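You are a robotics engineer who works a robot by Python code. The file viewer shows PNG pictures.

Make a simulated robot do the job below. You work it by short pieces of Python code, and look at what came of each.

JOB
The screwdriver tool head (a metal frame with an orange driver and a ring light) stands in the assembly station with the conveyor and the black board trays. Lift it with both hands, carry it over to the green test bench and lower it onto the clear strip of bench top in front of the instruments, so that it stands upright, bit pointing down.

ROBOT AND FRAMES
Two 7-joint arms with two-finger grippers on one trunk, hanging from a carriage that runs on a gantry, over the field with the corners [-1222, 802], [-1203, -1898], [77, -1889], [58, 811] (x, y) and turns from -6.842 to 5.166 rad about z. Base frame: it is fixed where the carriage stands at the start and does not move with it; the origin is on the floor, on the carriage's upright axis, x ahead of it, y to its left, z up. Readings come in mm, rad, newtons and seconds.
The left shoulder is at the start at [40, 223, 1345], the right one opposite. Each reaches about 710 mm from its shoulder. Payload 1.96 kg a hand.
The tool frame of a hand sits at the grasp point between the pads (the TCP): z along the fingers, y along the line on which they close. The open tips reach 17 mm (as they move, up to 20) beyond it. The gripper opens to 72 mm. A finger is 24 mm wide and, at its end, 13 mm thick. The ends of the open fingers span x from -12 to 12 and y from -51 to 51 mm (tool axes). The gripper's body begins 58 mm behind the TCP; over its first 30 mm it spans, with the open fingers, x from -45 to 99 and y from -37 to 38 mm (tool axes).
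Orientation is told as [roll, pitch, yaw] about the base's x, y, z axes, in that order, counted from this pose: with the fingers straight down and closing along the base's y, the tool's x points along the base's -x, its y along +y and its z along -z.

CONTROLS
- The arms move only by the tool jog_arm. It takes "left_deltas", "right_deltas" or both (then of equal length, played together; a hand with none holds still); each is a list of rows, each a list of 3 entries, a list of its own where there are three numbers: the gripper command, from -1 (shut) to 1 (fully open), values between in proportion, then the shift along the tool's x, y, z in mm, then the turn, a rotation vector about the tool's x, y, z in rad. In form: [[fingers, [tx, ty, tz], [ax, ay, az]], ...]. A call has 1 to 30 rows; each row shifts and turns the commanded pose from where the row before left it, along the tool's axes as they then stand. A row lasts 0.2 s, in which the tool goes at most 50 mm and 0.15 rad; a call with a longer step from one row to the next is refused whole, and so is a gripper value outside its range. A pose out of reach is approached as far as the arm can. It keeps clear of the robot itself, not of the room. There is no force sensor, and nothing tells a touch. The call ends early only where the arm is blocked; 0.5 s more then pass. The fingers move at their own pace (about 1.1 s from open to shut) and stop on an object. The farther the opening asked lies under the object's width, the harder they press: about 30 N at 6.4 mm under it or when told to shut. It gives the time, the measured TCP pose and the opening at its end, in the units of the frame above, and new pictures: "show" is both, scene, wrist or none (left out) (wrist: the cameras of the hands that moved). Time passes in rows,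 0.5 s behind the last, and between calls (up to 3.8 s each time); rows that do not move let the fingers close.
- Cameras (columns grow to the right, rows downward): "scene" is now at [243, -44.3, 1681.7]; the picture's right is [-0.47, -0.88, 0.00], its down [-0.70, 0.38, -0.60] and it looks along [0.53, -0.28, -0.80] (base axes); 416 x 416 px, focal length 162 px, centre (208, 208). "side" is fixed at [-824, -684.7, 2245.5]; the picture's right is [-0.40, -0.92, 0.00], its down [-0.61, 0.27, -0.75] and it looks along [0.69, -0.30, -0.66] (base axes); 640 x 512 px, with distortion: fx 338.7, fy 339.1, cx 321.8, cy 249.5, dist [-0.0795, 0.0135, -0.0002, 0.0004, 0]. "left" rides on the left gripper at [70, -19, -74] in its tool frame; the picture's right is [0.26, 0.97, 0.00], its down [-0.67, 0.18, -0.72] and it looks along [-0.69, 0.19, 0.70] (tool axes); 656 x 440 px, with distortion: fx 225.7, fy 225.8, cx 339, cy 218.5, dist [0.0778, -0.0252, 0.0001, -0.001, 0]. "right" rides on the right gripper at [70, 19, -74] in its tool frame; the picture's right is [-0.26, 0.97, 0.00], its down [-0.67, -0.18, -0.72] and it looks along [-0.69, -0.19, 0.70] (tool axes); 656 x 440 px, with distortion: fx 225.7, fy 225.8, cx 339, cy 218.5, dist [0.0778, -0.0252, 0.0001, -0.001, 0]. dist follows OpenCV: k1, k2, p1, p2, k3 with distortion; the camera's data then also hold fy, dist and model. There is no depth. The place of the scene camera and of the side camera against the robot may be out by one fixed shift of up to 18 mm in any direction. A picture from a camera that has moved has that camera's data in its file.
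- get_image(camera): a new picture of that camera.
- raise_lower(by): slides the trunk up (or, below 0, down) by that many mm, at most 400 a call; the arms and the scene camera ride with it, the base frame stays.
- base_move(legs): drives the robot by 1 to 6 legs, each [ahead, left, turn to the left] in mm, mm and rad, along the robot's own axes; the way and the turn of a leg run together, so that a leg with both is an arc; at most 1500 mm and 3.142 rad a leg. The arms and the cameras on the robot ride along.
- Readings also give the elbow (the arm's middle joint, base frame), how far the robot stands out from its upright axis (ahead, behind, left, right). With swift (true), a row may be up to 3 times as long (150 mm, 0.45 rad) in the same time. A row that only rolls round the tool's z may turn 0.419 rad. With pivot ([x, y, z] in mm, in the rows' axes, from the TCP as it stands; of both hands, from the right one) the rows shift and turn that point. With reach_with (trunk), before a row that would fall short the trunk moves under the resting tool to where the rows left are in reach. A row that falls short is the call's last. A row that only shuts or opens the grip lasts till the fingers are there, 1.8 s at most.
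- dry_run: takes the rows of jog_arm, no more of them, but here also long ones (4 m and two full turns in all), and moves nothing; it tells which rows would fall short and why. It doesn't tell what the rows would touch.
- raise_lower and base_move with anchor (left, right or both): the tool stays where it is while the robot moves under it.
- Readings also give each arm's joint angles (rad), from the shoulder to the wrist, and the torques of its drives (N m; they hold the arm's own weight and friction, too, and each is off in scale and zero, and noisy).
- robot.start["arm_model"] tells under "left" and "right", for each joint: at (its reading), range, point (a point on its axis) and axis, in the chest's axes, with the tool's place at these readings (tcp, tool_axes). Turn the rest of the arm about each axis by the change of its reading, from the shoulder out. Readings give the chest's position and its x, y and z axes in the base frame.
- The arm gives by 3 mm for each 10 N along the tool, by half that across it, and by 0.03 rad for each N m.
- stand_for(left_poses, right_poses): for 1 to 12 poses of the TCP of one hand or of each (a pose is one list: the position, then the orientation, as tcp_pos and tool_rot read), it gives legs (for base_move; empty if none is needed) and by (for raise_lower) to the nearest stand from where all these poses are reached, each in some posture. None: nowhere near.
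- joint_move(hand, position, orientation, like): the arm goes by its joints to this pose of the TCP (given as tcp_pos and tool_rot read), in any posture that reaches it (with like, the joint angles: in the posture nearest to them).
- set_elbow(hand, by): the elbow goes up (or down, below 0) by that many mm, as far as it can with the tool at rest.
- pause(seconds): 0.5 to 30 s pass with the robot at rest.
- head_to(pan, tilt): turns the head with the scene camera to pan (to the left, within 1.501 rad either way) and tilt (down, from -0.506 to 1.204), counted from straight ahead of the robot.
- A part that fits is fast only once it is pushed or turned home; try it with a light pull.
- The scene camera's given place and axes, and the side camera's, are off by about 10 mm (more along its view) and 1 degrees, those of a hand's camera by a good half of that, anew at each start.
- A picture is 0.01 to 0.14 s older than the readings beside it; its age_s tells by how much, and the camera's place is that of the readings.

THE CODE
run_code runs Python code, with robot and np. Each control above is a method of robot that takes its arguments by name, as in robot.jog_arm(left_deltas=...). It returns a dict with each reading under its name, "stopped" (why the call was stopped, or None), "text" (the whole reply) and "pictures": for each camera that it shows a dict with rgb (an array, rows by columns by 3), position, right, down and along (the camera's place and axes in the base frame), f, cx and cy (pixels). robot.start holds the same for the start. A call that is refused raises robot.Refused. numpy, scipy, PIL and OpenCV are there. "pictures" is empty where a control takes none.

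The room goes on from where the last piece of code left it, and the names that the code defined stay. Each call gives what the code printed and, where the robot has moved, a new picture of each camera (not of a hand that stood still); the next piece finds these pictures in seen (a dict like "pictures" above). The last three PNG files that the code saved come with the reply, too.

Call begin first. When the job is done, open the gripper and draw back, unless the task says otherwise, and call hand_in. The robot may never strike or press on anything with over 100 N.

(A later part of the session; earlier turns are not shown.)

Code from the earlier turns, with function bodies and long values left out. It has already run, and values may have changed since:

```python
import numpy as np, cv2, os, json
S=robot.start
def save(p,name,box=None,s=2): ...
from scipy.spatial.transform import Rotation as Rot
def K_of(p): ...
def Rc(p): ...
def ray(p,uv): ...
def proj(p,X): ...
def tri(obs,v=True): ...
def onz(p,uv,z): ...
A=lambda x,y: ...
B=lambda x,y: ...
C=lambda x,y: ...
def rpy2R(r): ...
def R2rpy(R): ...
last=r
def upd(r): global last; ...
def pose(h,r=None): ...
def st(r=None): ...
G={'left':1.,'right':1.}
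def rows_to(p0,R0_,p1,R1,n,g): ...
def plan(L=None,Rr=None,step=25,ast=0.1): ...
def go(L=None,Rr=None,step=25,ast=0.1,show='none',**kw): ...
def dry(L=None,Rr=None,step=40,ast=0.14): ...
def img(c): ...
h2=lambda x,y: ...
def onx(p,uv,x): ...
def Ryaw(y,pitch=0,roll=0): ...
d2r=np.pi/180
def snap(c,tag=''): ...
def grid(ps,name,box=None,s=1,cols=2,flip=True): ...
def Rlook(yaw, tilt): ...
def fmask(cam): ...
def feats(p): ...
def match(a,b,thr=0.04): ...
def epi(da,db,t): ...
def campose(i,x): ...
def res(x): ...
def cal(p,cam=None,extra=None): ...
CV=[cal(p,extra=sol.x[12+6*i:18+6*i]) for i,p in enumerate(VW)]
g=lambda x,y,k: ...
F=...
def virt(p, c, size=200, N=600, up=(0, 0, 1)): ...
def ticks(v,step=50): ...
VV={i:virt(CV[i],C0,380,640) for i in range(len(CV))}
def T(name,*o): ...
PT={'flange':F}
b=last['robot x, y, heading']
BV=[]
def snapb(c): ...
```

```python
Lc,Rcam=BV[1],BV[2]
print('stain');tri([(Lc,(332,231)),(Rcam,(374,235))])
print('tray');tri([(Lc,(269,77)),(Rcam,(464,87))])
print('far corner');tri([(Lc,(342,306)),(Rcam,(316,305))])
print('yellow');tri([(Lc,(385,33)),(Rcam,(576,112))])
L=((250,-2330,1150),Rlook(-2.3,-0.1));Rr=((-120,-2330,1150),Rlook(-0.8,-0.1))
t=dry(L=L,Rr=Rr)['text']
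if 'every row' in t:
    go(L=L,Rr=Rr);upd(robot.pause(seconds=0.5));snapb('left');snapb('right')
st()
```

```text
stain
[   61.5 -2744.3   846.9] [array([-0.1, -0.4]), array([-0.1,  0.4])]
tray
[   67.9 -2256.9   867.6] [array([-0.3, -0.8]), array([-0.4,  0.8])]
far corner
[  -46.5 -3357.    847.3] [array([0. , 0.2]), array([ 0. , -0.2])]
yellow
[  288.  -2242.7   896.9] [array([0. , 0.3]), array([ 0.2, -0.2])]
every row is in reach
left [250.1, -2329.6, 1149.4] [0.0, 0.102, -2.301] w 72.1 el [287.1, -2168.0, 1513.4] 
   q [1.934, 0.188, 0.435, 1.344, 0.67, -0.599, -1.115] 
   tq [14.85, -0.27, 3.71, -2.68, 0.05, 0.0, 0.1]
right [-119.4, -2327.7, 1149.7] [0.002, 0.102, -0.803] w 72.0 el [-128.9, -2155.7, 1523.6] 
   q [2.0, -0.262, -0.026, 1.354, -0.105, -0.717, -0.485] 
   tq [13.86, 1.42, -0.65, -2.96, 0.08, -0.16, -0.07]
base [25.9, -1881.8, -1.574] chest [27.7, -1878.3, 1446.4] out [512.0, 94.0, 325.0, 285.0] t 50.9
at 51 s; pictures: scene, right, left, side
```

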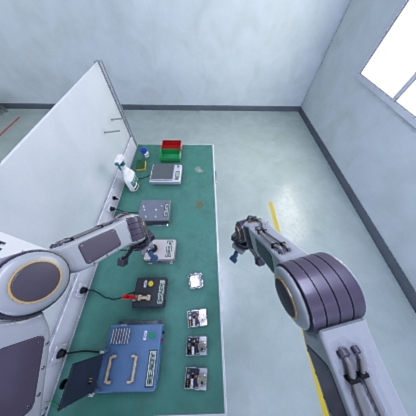

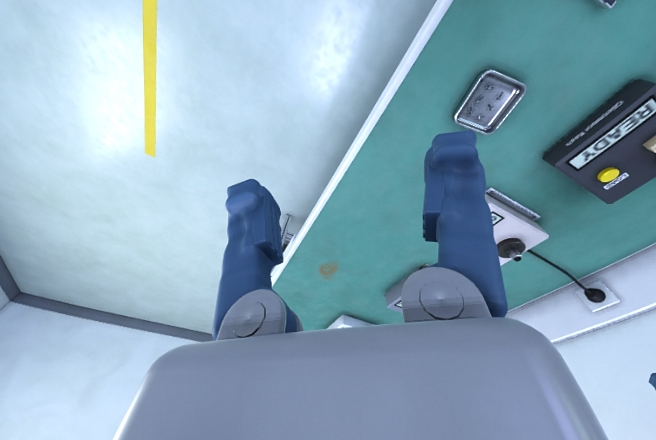

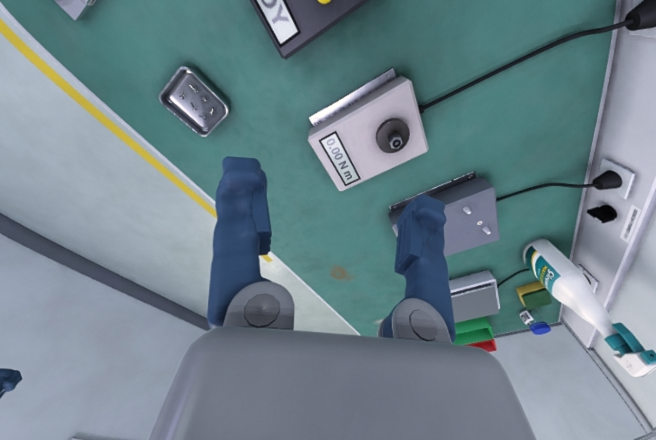

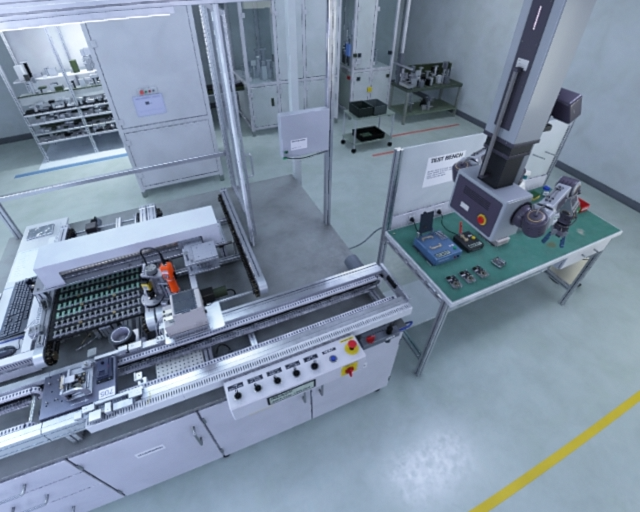

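```python
L2,R2=BV[3],BV[4]
print('stain');tri([(Lc,(332,231)),(Rcam,(374,235)),(L2,(340,273)),(R2,(328,270))])
def ortho(p,z,x0,x1,y0,y1,s=1.5,grid_=50):
    xs=np.arange(x1,x0,-1/s);ys=np.arange(y0,y1,1/s)
    X,Y=np.meshgrid(xs,ys);Pn=np.c_[X.ravel(),Y.ravel(),np.full(X.size,z)]
    m=proj(p,Pn).reshape(*X.shape,2).astype(np.float32)
    c=(Pn-p['position'])@Rc(p).T;bad=(c[:,2]<=0)|(np.hypot(c[:,0],c[:,1])>1.9*c[:,2]);m[bad.reshape(X.shape)]=-10
    im=cv2.remap(p['rgb'].astype(np.uint8),m[...,0],m[...,1],cv2.INTER_CUBIC)
    if grid_:
      for x in range(int(np.ceil(x0/grid_))*grid_,int(x1),grid_):
        u=int((x1-x)*s);cv2.line(im,(u,0),(u,im.shape[0]),(255,255,0),1) if x%100==0 else None;cv2.putText(im,str(x),(u+2,12),0,0.4,(255,0,0),1)
      for y in range(int(np.ceil(y0/grid_))*grid_,int(y1),grid_):
        v=int((y-y0)*s);cv2.line(im,(0,v),(im.shape[1],v),(255,255,0),1) if y%100==0 else None;cv2.putText(im,str(y),(2,v-2),0,0.4,(255,0,0),1)
    return dict(rgb=im)
grid([ortho(p,850,-120,380,-2850,-2100,1) for p in(Lc,Rcam,L2,R2)],'a.png',cols=2)
```

```text
stain
[   59.8 -2740.2   849.9] [array([-0.9, -0.4]), array([-0. ,  0.2]), array([ 0.8, -0.1]), array([0.1, 0.3])]
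at 51 s; pictures: a.png
```

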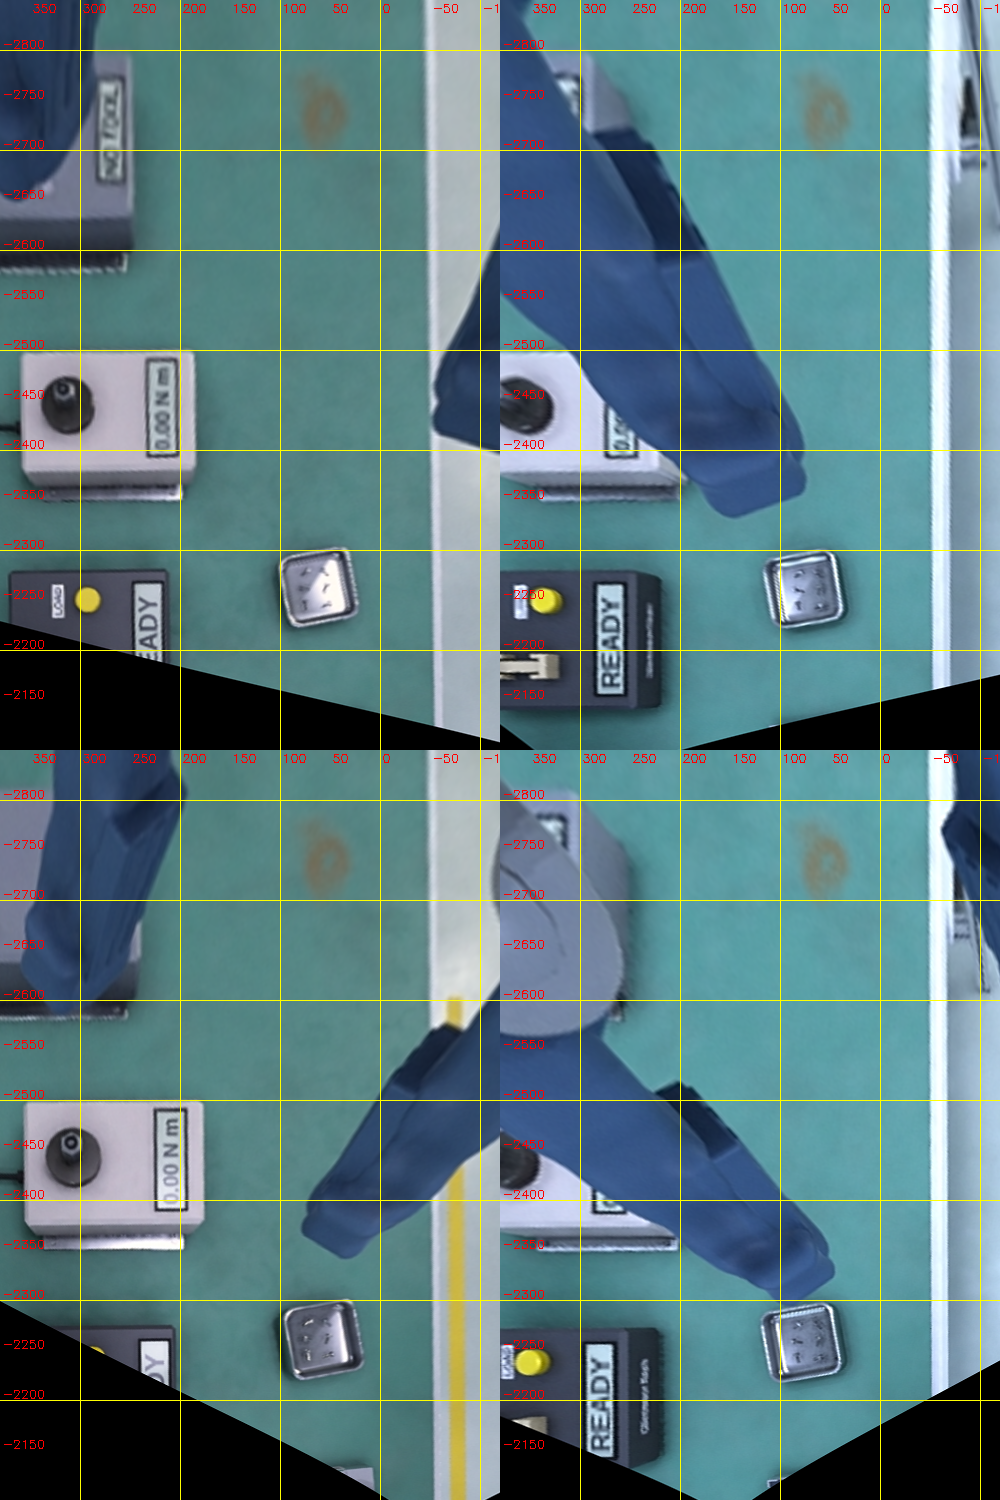

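```python
AM=S['arm_model']
def fk(h,q):
    m=AM[h];R=np.eye(3);t=np.zeros(3);pts=[];axs=[]
    for i in range(7):
        a=np.array(m['axis'][i]);a=a/np.linalg.norm(a);p=np.array(m['point'][i])
        pts.append(R@p+t);axs.append(R@a)
        Ri=Rot.from_rotvec(a*(q[i]-m['at'][i])).as_matrix()
        t=R@(p-Ri@p)+t;R=R@Ri
    return R@np.array(m['tcp'])+t,R@np.array(m['tool_axes']).T,np.array(pts),np.array(axs)
def chest(r=None):
    r=r or last;return np.array(r['chest position']),np.array(r['chest axes']).T
for h in('left','right'):
    c,Rch=chest();p,R,pts,axs=fk(h,last[h+'_joint angles']);print(c+Rch@p,last[h+'_tcp_pos'],np.round(R2rpy(Rch@R),3).tolist(),last[h+'_tool_rot'])
    print(np.linalg.norm(pts[3]-pts[1]),np.linalg.norm(pts[5]-pts[3]),np.linalg.norm(p-pts[5]))
def ik(h,p,R,q0,n=60):
    lo,hi=np.array(AM[h]['range']).T;q=np.clip(np.array(q0,float),lo+.02,hi-.02)
    for it in range(n):
        P_,R_,pts,axs=fk(h,q);e=np.r_[(p-P_)/300,Rot.from_matrix(R@R_.T).as_rotvec()]
        if np.linalg.norm(e)<1e-3:break
        J=np.r_[np.cross(axs,P_-pts).T/300,axs.T]
        dq=J.T@np.linalg.solve(J@J.T+1e-3*np.eye(6),e);dq*=min(1,0.4/abs(dq).max())
        q=np.clip(q+dq,lo+.02,hi-.02)
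    return q,np.linalg.norm(e)
def iks(h,p,R,N=25,seed=0):
    lo,hi=np.array(AM[h]['range']).T;rg=np.random.default_rng(seed);out=[]
    for k in range(N):
        q,e=ik(h,p,R,rg.uniform(lo,hi))
        if e<2e-3: out.append((np.minimum(q-lo,hi-q).min(),q,fk(h,q)[2][3]))
    return sorted(out,key=lambda x:-x[0])
th=65.5*d2r;U=np.array([np.cos(th),np.sin(th),0]);Vv=np.array([np.sin(th),-np.cos(th),0]);Z=np.array([0,0,1.])
def ob(X): d=np.array(X)-F;return np.array([d@U,d@Vv,X[2]])
def wo(u,v,z): return np.array([F[0],F[1],0])+u*U+v*Vv+z*Z
for k,v in PT.items():print(k,ob(v))
def Rap(yaw,down,camup):
    R=Rlook(yaw,np.pi/2-down)
    return R@Rot.from_euler('z',np.pi).as_matrix() if camup else R
def tochest(p,R,bx,by,hd,cz):
    Rz=Rot.from_euler('z',hd).as_matrix();return Rz.T@(p-np.array([bx,by,cz])),Rz.T@R
np.set_printoptions(precision=2)
for cu in(0,1):
  for h,p,R in(('left',wo(50,-20,1052),Rap(th-np.pi/2,20*d2r,cu)),('right',wo(-86,-14,1160),Rap(th,15*d2r,cu))):
    s=iks(h,*tochest(p,R,20,-480,0.15,1345));print(h,cu,len(s))
    for x in s[:3]:print('  ',round(x[0],2),x[1],x[2])
```

```text
[  250.4 -2331.4  1151.4] [250.1, -2329.6, 1149.4] [0.001, 0.102, -2.302] [0.0, 0.102, -2.301]
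262.1501641917859 263.383160814346 172.99999931999713
[ -119.2 -2329.9  1151.2] [-119.4, -2327.7, 1149.7] [-0.0, 0.1, -0.801] [0.002, 0.102, -0.803]
262.1091273838503 274.44989972935804 172.99999998855577
flange [   0.     0.  1155.5]
pFL [  46.   -25.8 1125.7]
pBL [  45.5   21.3 1128.3]
pFR [ -51.4  -27.1 1125.9]
pBR [ -54.4   25.8 1125.4]
drvtop [ -86.6  -13.8 1194.8]
rs1 [ 31.  -53.8 971.4]
rs2 [ 87.1 -36.4 963.4]
red [  58.9   63.4 1050.5]
cablebox [  43.3   38.7 1081.3]
spiralbox [  64.5   41.9 1080.3]
spiralplate [  36.7  -13.4 1125.9]
spiraltop [  35.1   13.  1163.8]
ylabel [ 94.2 -45.3 947.6]
drvring [ -83.9  -14.9 1088.1]
drvbot [ -86.9  -14.6 1009.8]
lever_top [-113.8  -13.4 1142. ]
lever_bot [-114.4  -13.1 1101.7]
boxcornerTBL [  72.1   55.4 1080.9]
boxcornerTBR [  36.3   52.4 1065.7]
footBR [-27.2  43.6 948.2]
knob [-107.   155.7 1109. ]
ycam_label [  49.3  -34.3 1054.1]
ant [-16.7 -41.9 952. ]
cabletop [ -24.4   -5.1 1280.2]
left 0 10
   0.86 [ 1.21  0.62  1.1   1.65 -0.44  0.48 -1.78] [247.78 353.7  -91.6 ]
   0.85 [ 0.99  0.67  1.42  1.66 -0.31  0.44 -1.96] [ 223.38  362.69 -124.49]
   0.85 [ 0.82  0.67  1.68  1.66 -0.21  0.41 -2.1 ] [ 203.45  362.47 -149.9 ]
right 0 6
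   0.49 [ 1.85  0.68  0.53  2.03 -0.63  0.2  -1.66] [ 250.51 -374.9    34.96]
   0.47 [ 0.78  0.92  2.02  2.04  0.24  0.14 -2.04] [ 173.5  -415.5  -117.09]
   0.47 [ 0.91  0.95  1.86  2.05  0.15  0.14 -2.  ] [ 181.01 -419.54 -100.36]
left 1 10
   0.86 [ 1.11  0.65  1.26  1.66 -0.38  0.46  1.27] [ 236.17  359.33 -107.58]
   0.85 [ 0.95  0.67  1.48  1.66 -0.29  0.43  1.15] [ 218.98  363.12 -130.28]
   0.85 [ 1.48  0.45  0.66  1.63 -0.61  0.59  1.65] [279.47 319.98 -43.75]
right 1 10
   0.49 [ 1.83  0.69  0.56  2.03 -0.61  0.2   1.47] [ 248.75 -377.95   31.96]
   0.47 [0.86 0.94 1.91 2.05 0.18 0.14 1.12] [ 178.54 -418.39 -105.9 ]
   0.47 [ 1.4   0.94  1.21  2.05 -0.18  0.14  1.28] [ 210.53 -417.87  -39.11]
at 51 s; pictures: none, as the robot has not moved
```

```python
go(L=((230,-2230,1320),Rlook(-2.0,0.4)),Rr=((-190,-2230,1320),Rlook(-1.1,0.4)))
upd(robot.base_move(legs=[[-350,-30,0],[0,0,np.pi/2]]))
st()
def base_to(x,y,hd,**kw):
    b=last['robot x, y, heading'];c,s=np.cos(b[2]),np.sin(b[2]);dx,dy=x-b[0],y-b[1]
    legs=[]
    if np.hypot(dx,dy)>3: legs.append([float(c*dx+s*dy),float(-s*dx+c*dy),0.])
    if abs(hd-b[2])>0.004: legs.append([0.,0.,float(hd-b[2])])
    return upd(robot.base_move(legs=legs,**kw))
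base_to(0,-450,0)
upd(robot.head_to(pan=0,tilt=1.15))
st()
```

```text
left [352.4, -1326.4, 1319.7] [-0.004, -0.4, -0.428] w 72.1 el [143.9, -1134.6, 1611.1] 
   q [2.716, 0.782, 0.602, 2.354, 0.796, -0.173, -0.586] 
   tq [8.16, -4.19, 5.96, -2.69, -0.49, 0.29, 0.11]
right [352.7, -1746.3, 1321.8] [-0.004, -0.396, 0.469] w 72.0 el [121.5, -1761.3, 1694.1] 
   q [2.922, 0.023, -0.161, 2.344, -0.248, -0.241, -0.534] 
   tq [7.13, -0.54, 0.12, -3.41, -0.45, 0.29, -0.11]
base [-4.6, -1526.2, -0.007] chest [0.4, -1526.6, 1445.2] out [393.0, 94.0, 467.0, 299.0] t 59.2
left [339.7, -246.4, 1319.8] [-0.006, -0.4, -0.399] w 72.1 el [125.4, -57.9, 1615.2] 
   q [2.716, 0.782, 0.604, 2.353, 0.796, -0.173, -0.586] 
   tq [7.99, -3.73, 5.93, -2.53, -0.52, 0.33, 0.06]
right [351.2, -666.1, 1321.3] [-0.005, -0.397, 0.495] w 72.0 el [123.1, -689.4, 1693.1] 
   q [2.922, 0.024, -0.161, 2.346, -0.248, -0.239, -0.534] 
   tq [7.08, -0.94, 0.22, -3.29, -0.39, 0.21, -0.06]
base [-8.8, -462.0, 0.021] chest [-7.0, -458.4, 1445.6] out [393.0, 94.0, 467.0, 299.0] t 66.0
at 66 s; pictures: scene, right, left, side
```

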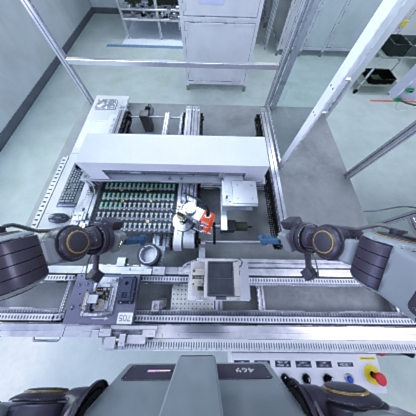

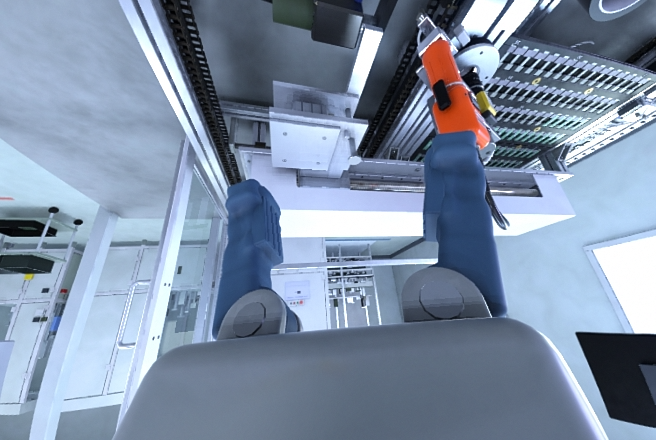

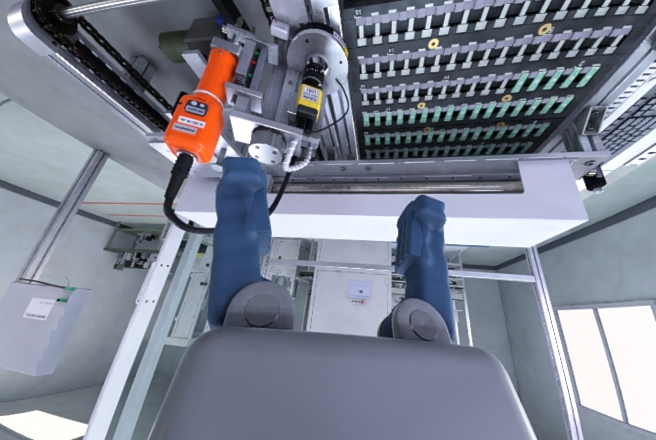

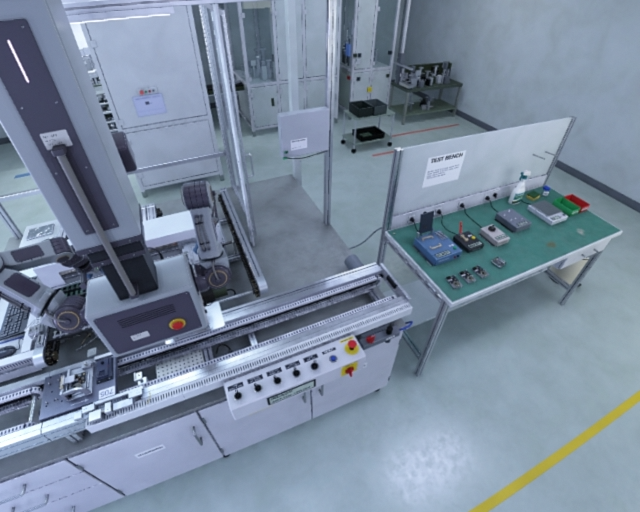

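```python
Ln=cal(seen['left'],'left');print(proj(Ln,F),proj(Ln,PT['ycam_label']))
Cf=(230,-480,1060)
FV={i:virt(CV[i],Cf,480,640) for i in(7,11,13,15,8,10,12,16)}
grid([FV[i] for i in(7,11,13,15)],'a.png');grid([FV[i] for i in(8,10,12,16)],'b.png')
save(virt(Ln,(490,-380,1060),330,900),'c.png',None,1)
```

```text
[[264.81 152.86]] [[310.63  93.93]]
at 66 s; pictures: a.png, b.png, c.png
```

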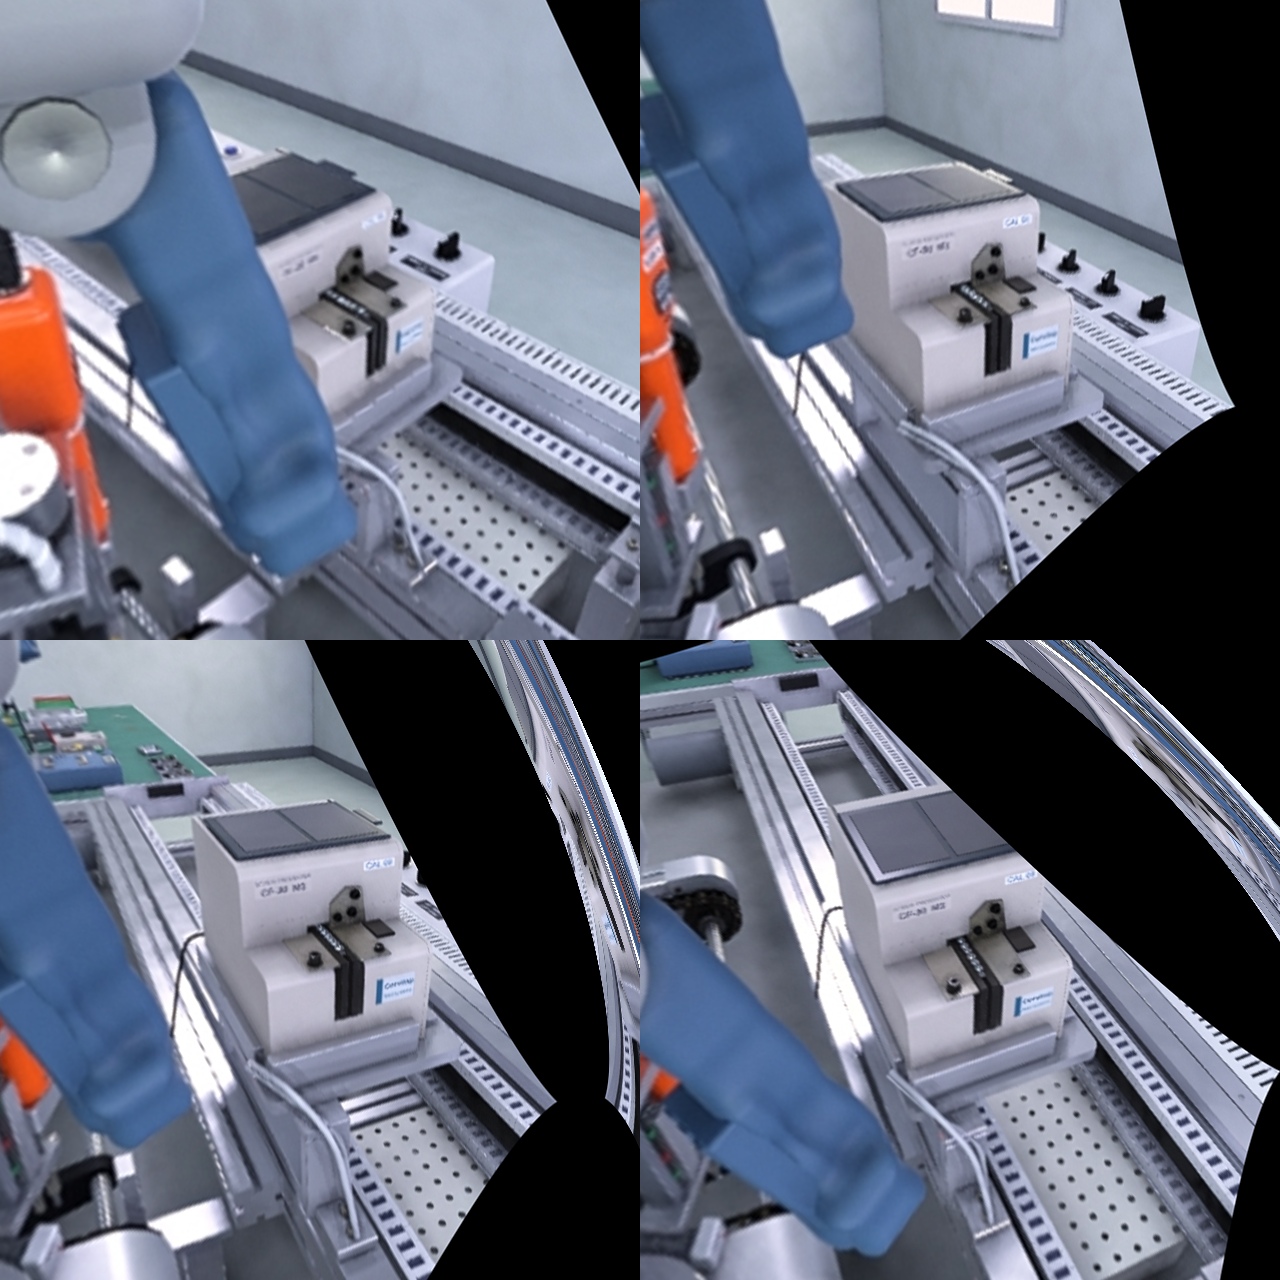

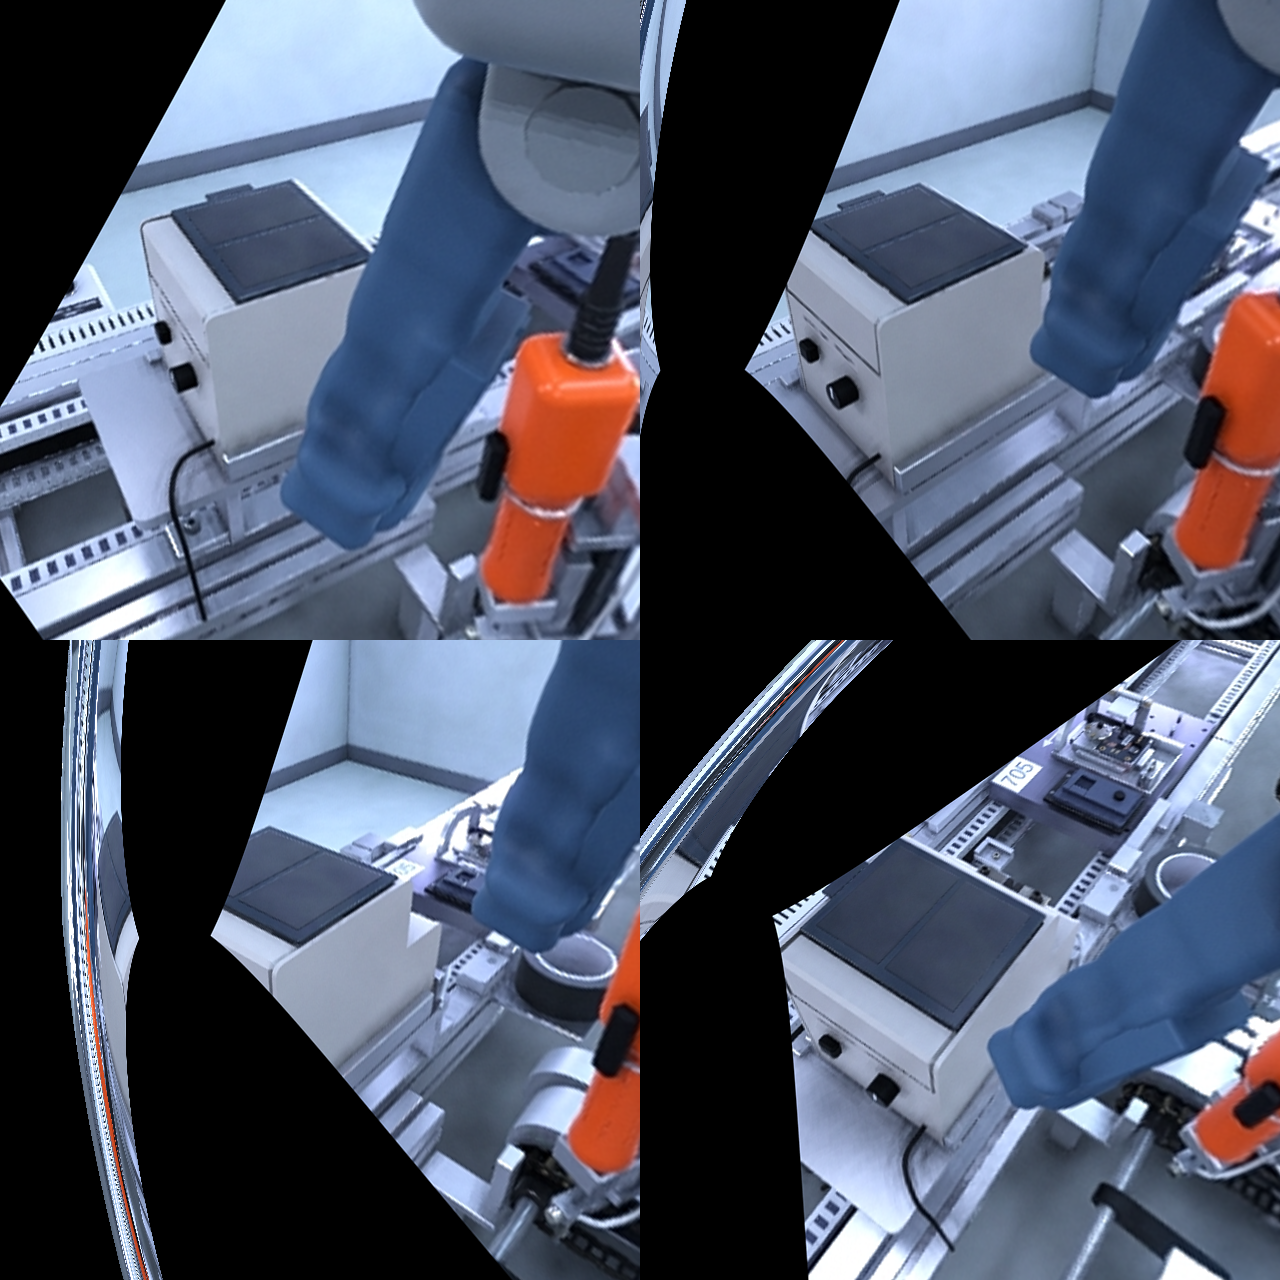

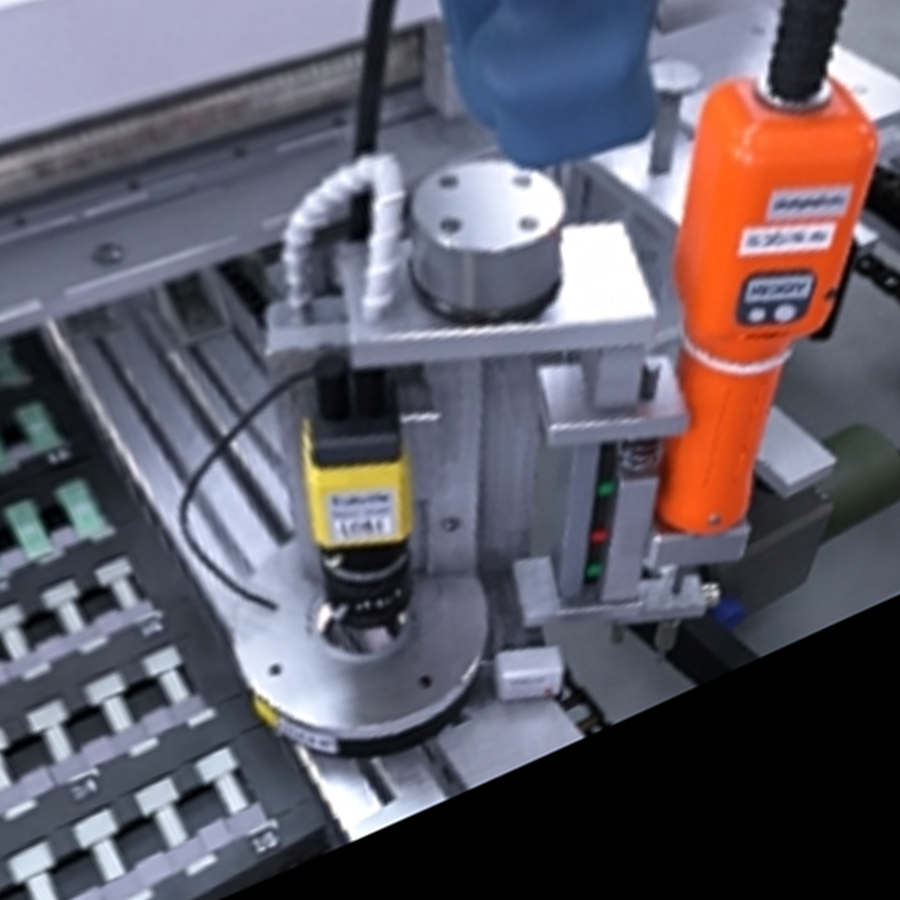

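```python
def T2(D,name,*o,n=640):
    print(name,end=' ');X=tri([(D[i],(x%n,y%n)) for i,x,y in o],False)
    print(X,'obj',ob(X),'err',np.array([np.linalg.norm(proj(D[i],X)[0]-(x%n,y%n)) for i,x,y in o]));return X
T2(FV,'lid +x+y',(11,880,219),(13,237,859),(15,880,882),(8,369,258),(10,1028,245),(12,396,878),(16,1045,913))
T2(FV,'lid +x-y',(11,838,183),(13,206,817),(15,840,810),(8,236,302),(10,906,301),(12,297,943),(16,952,1029))
T2(FV,'lid -x+y',(11,1025,192),(13,390,836),(8,296,181),(10,918,184),(12,270,827))
T2(FV,'step',(11,920,340),(13,270,985),(15,910,1015),(12,437,930))
T2(FV,'tube end',(11,903,425),(13,255,1065),(15,892,1075))
T2(FV,'post',(8,461,565),(10,1133,541),(12,508,1156),(16,1136,1112),(11,771,540),(7,176,571))
print('cup');tri([(CV[0],(463,109)),(CV[15],(300,68)),(CV[7],(194,38))])
VV['n']=virt(Ln,(490,-380,1060),330,900)
for nm,uv in (('cam TL',(310,465)),('cam TR',(402,462)),('cam BL',(316,546)),('cam BR',(408,540)),('cap TL',(314,435)),('cap TR',(400,432))):
    o,d=ray(VV['n'],uv);s=(-35-(o-F)@Vv)/(d@Vv);print(nm,ob(o+s*d))
YV={i:virt(CV[i],wo(45,-15,1040),170,640) for i in(2,3,17,13,11,9,0)};YV['n']=virt(Ln,wo(45,-15,1040),170,640)
grid([YV[i] for i in(0,'n',2,3)],'a.png');grid([YV[i] for i in(17,13,11,9)],'b.png')
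```

```text
lid +x+y [ 288.34 -475.98 1150.87] obj [-156.82 -155.86 1150.87] err [4.05 1.54 4.88 2.81 2.38 1.5  4.2 ]
lid +x-y [ 287.46 -566.31 1150.66] obj [-239.38 -119.2  1150.66] err [1.52 1.67 2.86 2.64 2.61 2.92 0.97]
lid -x+y [ 179.46 -475.09 1151.11] obj [-201.15 -255.3  1151.11] err [1.84 0.56 3.81 2.62 1.27]
step [ 290.12 -421.82 1086.67] obj [-106.79 -176.7  1086.67] err [3.66 2.4  3.09 3.75]
tube end [ 303.22 -424.43 1025.89] obj [-103.74 -163.69 1025.89] err [1.8  3.16 1.51]
post [ 394.99 -453.68  941.32] obj [-92.3  -68.07 941.32] err [3.13 1.79 0.62 1.5  1.3  2.48]
cup
[ 330.88 -185.2   947.76] [array([ 1.05, -0.18]), array([-1.91,  3.8 ]), array([-1.17, -3.98])]
cam TL [  64.15  -35.   1082.59]
cam TR [  33.28  -35.   1080.15]
cam BL [  65.74  -35.   1039.86]
cam BR [  32.34  -35.   1038.41]
cap TL [  61.62  -35.   1096.62]
cap TR [  33.5   -35.   1094.63]
at 66 s; pictures: a.png, b.png
```

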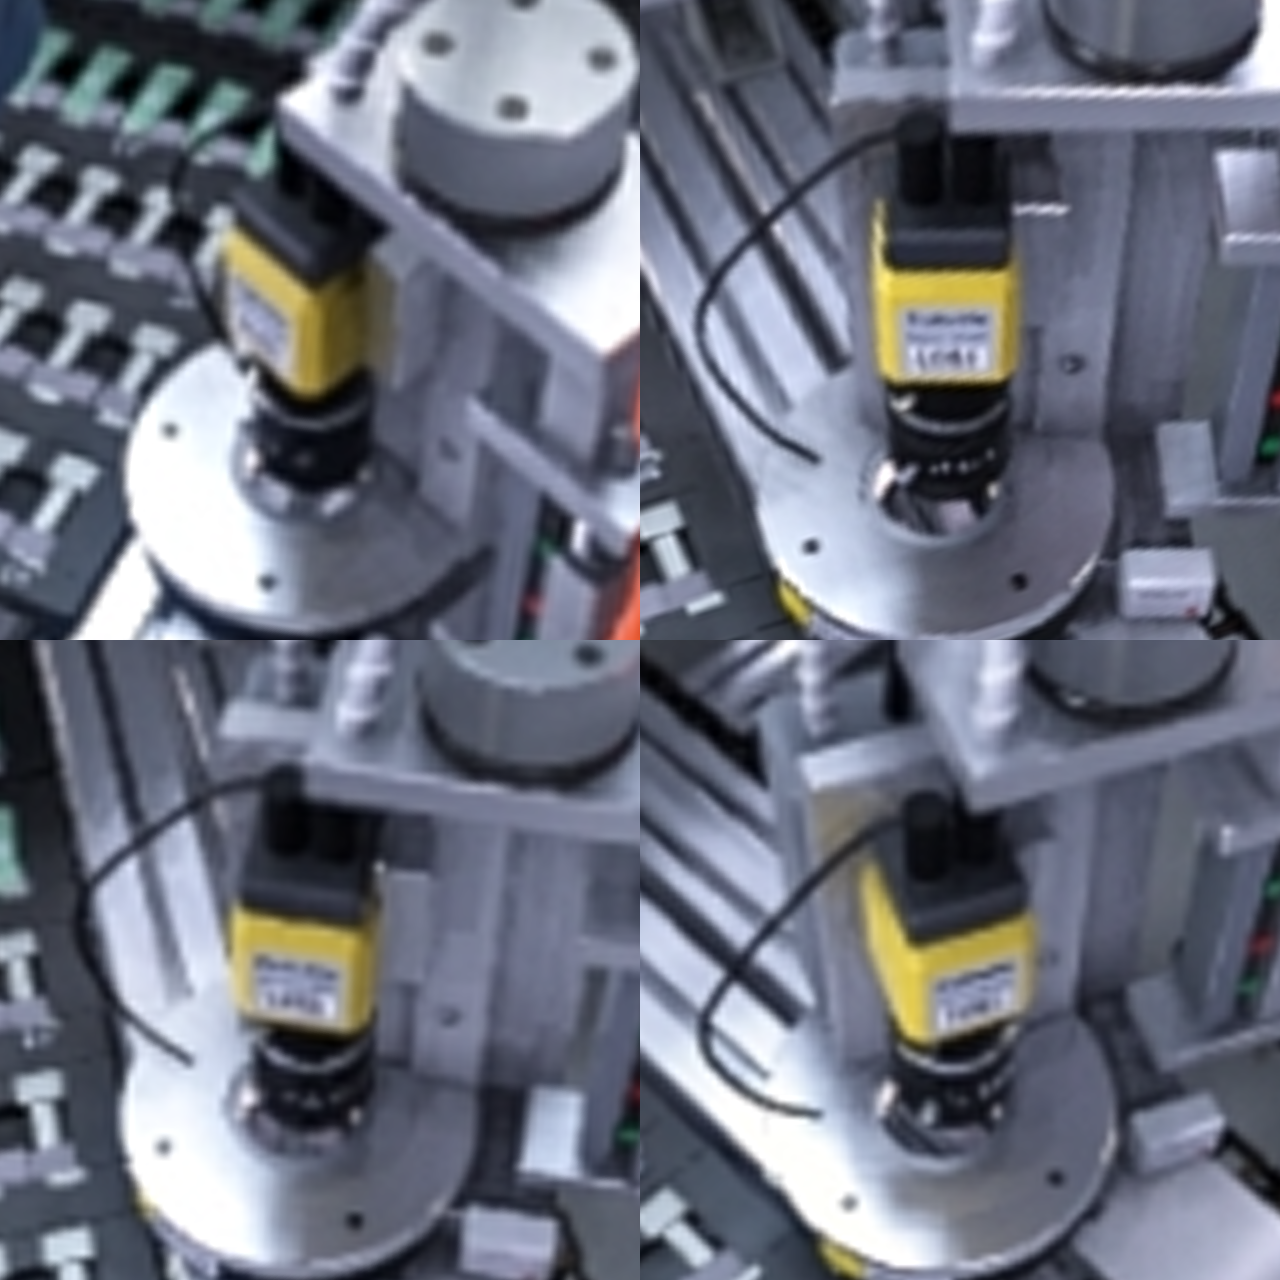

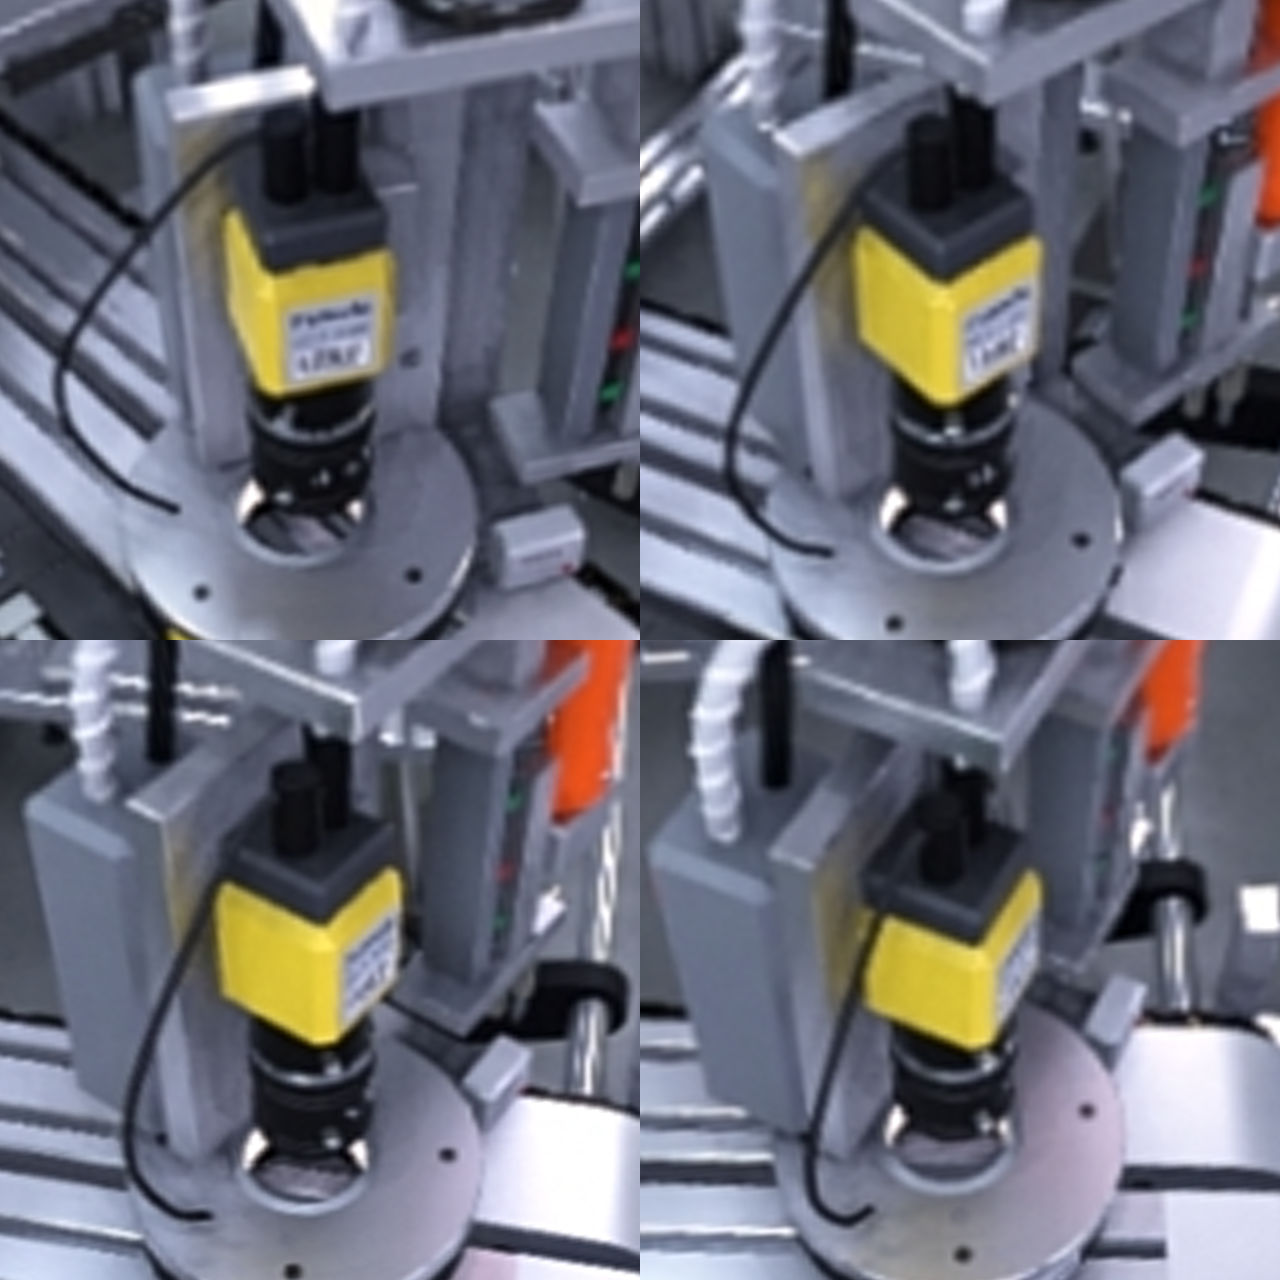

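```python
T2(YV,'camBL',('n',888,384),(2,243,1025),(3,910,1042),(17,275,397),(13,950,404),(11,328,1044),(9,975,1050))
T2(YV,'camBR',('n',1010,384),(2,365,1037),(3,1030,1015),(17,385,380),(13,1040,365),(0,310,398))
T2(YV,'camTL',('n',885,266),(2,238,910),(3,912,942),(17,272,272),(13,945,280),(11,325,925),(9,977,943))
T2(YV,'camTLback',(3,862,868),(17,228,212),(13,858,228),(11,220,882),(9,868,908))
T2(YV,'label',('n',948,338),(2,297,982),(3,972,990),(17,331,338),(13,997,335),(0,258,322))
T2(YV,'colhole',('n',1072,363),(2,449,1016),(3,1049,959),(17,409,358),(0,449,449))
T2(YV,'brk',('n',1068,210),(2,432,873),(17,415,187))
T2(YV,'backplate TL',('n',833,100),(2,222,738),(3,810,790),(17,172,120),(13,800,157),(11,163,817),(9,812,863))
T2(YV,'wire end',('n',820,462),(2,192,1060),(3,822,1113),(17,178,510),(13,833,552),(11,212,1216),(9,872,1210))
T2(YV,'wire bulge',('n',702,325),(2,82,915),(3,703,1030),(17,58,385),(13,728,460),(11,130,1130))
T2(YV,'rs1',('n',1019,581),(2,354,1220),(3,1056,1178),(17,414,575),(13,1081,540),(11,448,1155),(9,1087,1111),(0,266,581))
T2(YV,'rs2',('n',811,546),(2,163,1146),(3,849,1202),(17,201,593),(13,894,623),(11,293,1271),(9,963,1254),(0,170,430))
T2(YV,'ringhole',('n',940,495),(2,300,1115),(3,945,1120),(17,302,523),(13,948,530),(11,305,1170),(9,950,1155))
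T2(YV,'slideFL',('n',1228,240),(3,1225,832),(17,582,177),(13,1175,118),(0,472,405))
T2(YV,'sensor',('n',1167,595),(17,545,555),(13,1172,485))
```

```text
camBL [ 493.79 -328.09 1031.34] obj [  62.96  -30.24 1031.34] err [ 4.94 10.86  5.83  3.    5.74  4.02  7.19]
camBR [ 480.22 -356.35 1029.76] obj [  31.62  -30.87 1029.76] err [6.39 6.98 3.1  3.58 9.52 7.43]
camTL [ 494.82 -329.09 1074.62] obj [  62.47  -28.88 1074.62] err [5.29 1.6  3.98 4.58 3.57 3.32 3.14]
camTLback [ 522.26 -338.91 1072.6 ] obj [  64.92    0.15 1072.6 ] err [5.35 7.38 2.01 4.48 6.85]
label [ 485.44 -340.6  1051.59] obj [  48.12  -32.65 1051.59] err [4.07 4.16 2.55 2.49 5.37 3.2 ]
colhole [ 502.37 -388.96  998.74] obj [ 11.12   2.81 998.74] err [4.91 2.26 2.66 2.24 0.68]
brk [ 494.94 -378.44 1073.86] obj [  17.61   -8.32 1073.86] err [0.41 1.97 2.25]
backplate TL [ 533.53 -332.83 1096.44] obj [  75.12    7.89 1096.44] err [5.11 5.59 1.05 2.94 2.81 2.25 5.28]
wire end [ 525.06 -315.98  965.97] obj [ 86.94  -6.8  965.97] err [1.59 2.73 2.62 0.8  0.86 2.27 1.99]
wire bulge [ 535.73 -290.53 1031.23] obj [ 114.53   -7.65 1031.23] err [2.65 5.29 1.76 3.7  5.31 5.68]
rs1 [ 461.17 -351.27  965.75] obj [ 28.34 -50.31 965.75] err [3.47 0.85 1.81 1.5  0.8  0.99 1.37 1.23]
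rs2 [ 497.82 -302.32  965.7 ] obj [ 88.08 -37.26 965.7 ] err [2.9  0.92 1.95 1.98 0.81 0.44 0.68 1.7 ]
ringhole [ 503.29 -345.03  954.94] obj [ 51.48 -14.57 954.94] err [ 9.06  6.8   5.65  2.53  5.39  1.46 12.08]
slideFL [ 462.61 -405.24 1080.82] obj [ -20.18  -26.62 1080.82] err [2.19 2.96 1.13 3.98 5.04]
sensor [ 445.47 -392.04  954.12] obj [-15.27 -47.69 954.12] err [1.64 1.8  0.69]
at 66 s; pictures: none, as the robot has not moved
```

```python
ims=[]
def grip(l=None,r=None,n=1):
    d={}
    if l is not None:G['left']=l;d['left_deltas']=[[l,[0,0,0],[0,0,0]]]*n
    if r is not None:G['right']=r;d['right_deltas']=[[r,[0,0,0],[0,0,0]]]*n
    return upd(robot.jog_arm(**d))
def toolplane(p,h,x,s=5):
    tp,R=pose(h);ys=np.arange(-60,60,1/s);zs=np.arange(40,-80,-1/s);Y,Zz=np.meshgrid(ys,zs)
    X=tp+np.c_[np.full(Y.size,x),Y.ravel(),Zz.ravel()]@R.T
    m=proj(p,X).reshape(*Y.shape,2).astype(np.float32)
    im=cv2.remap(p['rgb'].astype(np.uint8),m[...,0],m[...,1],cv2.INTER_CUBIC)
    for k in range(0,120,20):
        cv2.line(im,(k*s,0),(k*s,120*s),(255,255,0),1);cv2.line(im,(0,k*s),(120*s,k*s),(255,255,0),1)
    return dict(rgb=im)
for g_ in(1,0.22,-0.12,-0.95):
    grip(l=g_);upd(robot.pause(seconds=0.5));print(last['left_width'])
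    ims.append(toolplane(cal(img('left'),'left'),'left',11))
grip(l=1)
grid(ims,'a.png')
```

```text
72.1
43.7
31.9
2.1
at 72 s; pictures: scene, side, a.png
```

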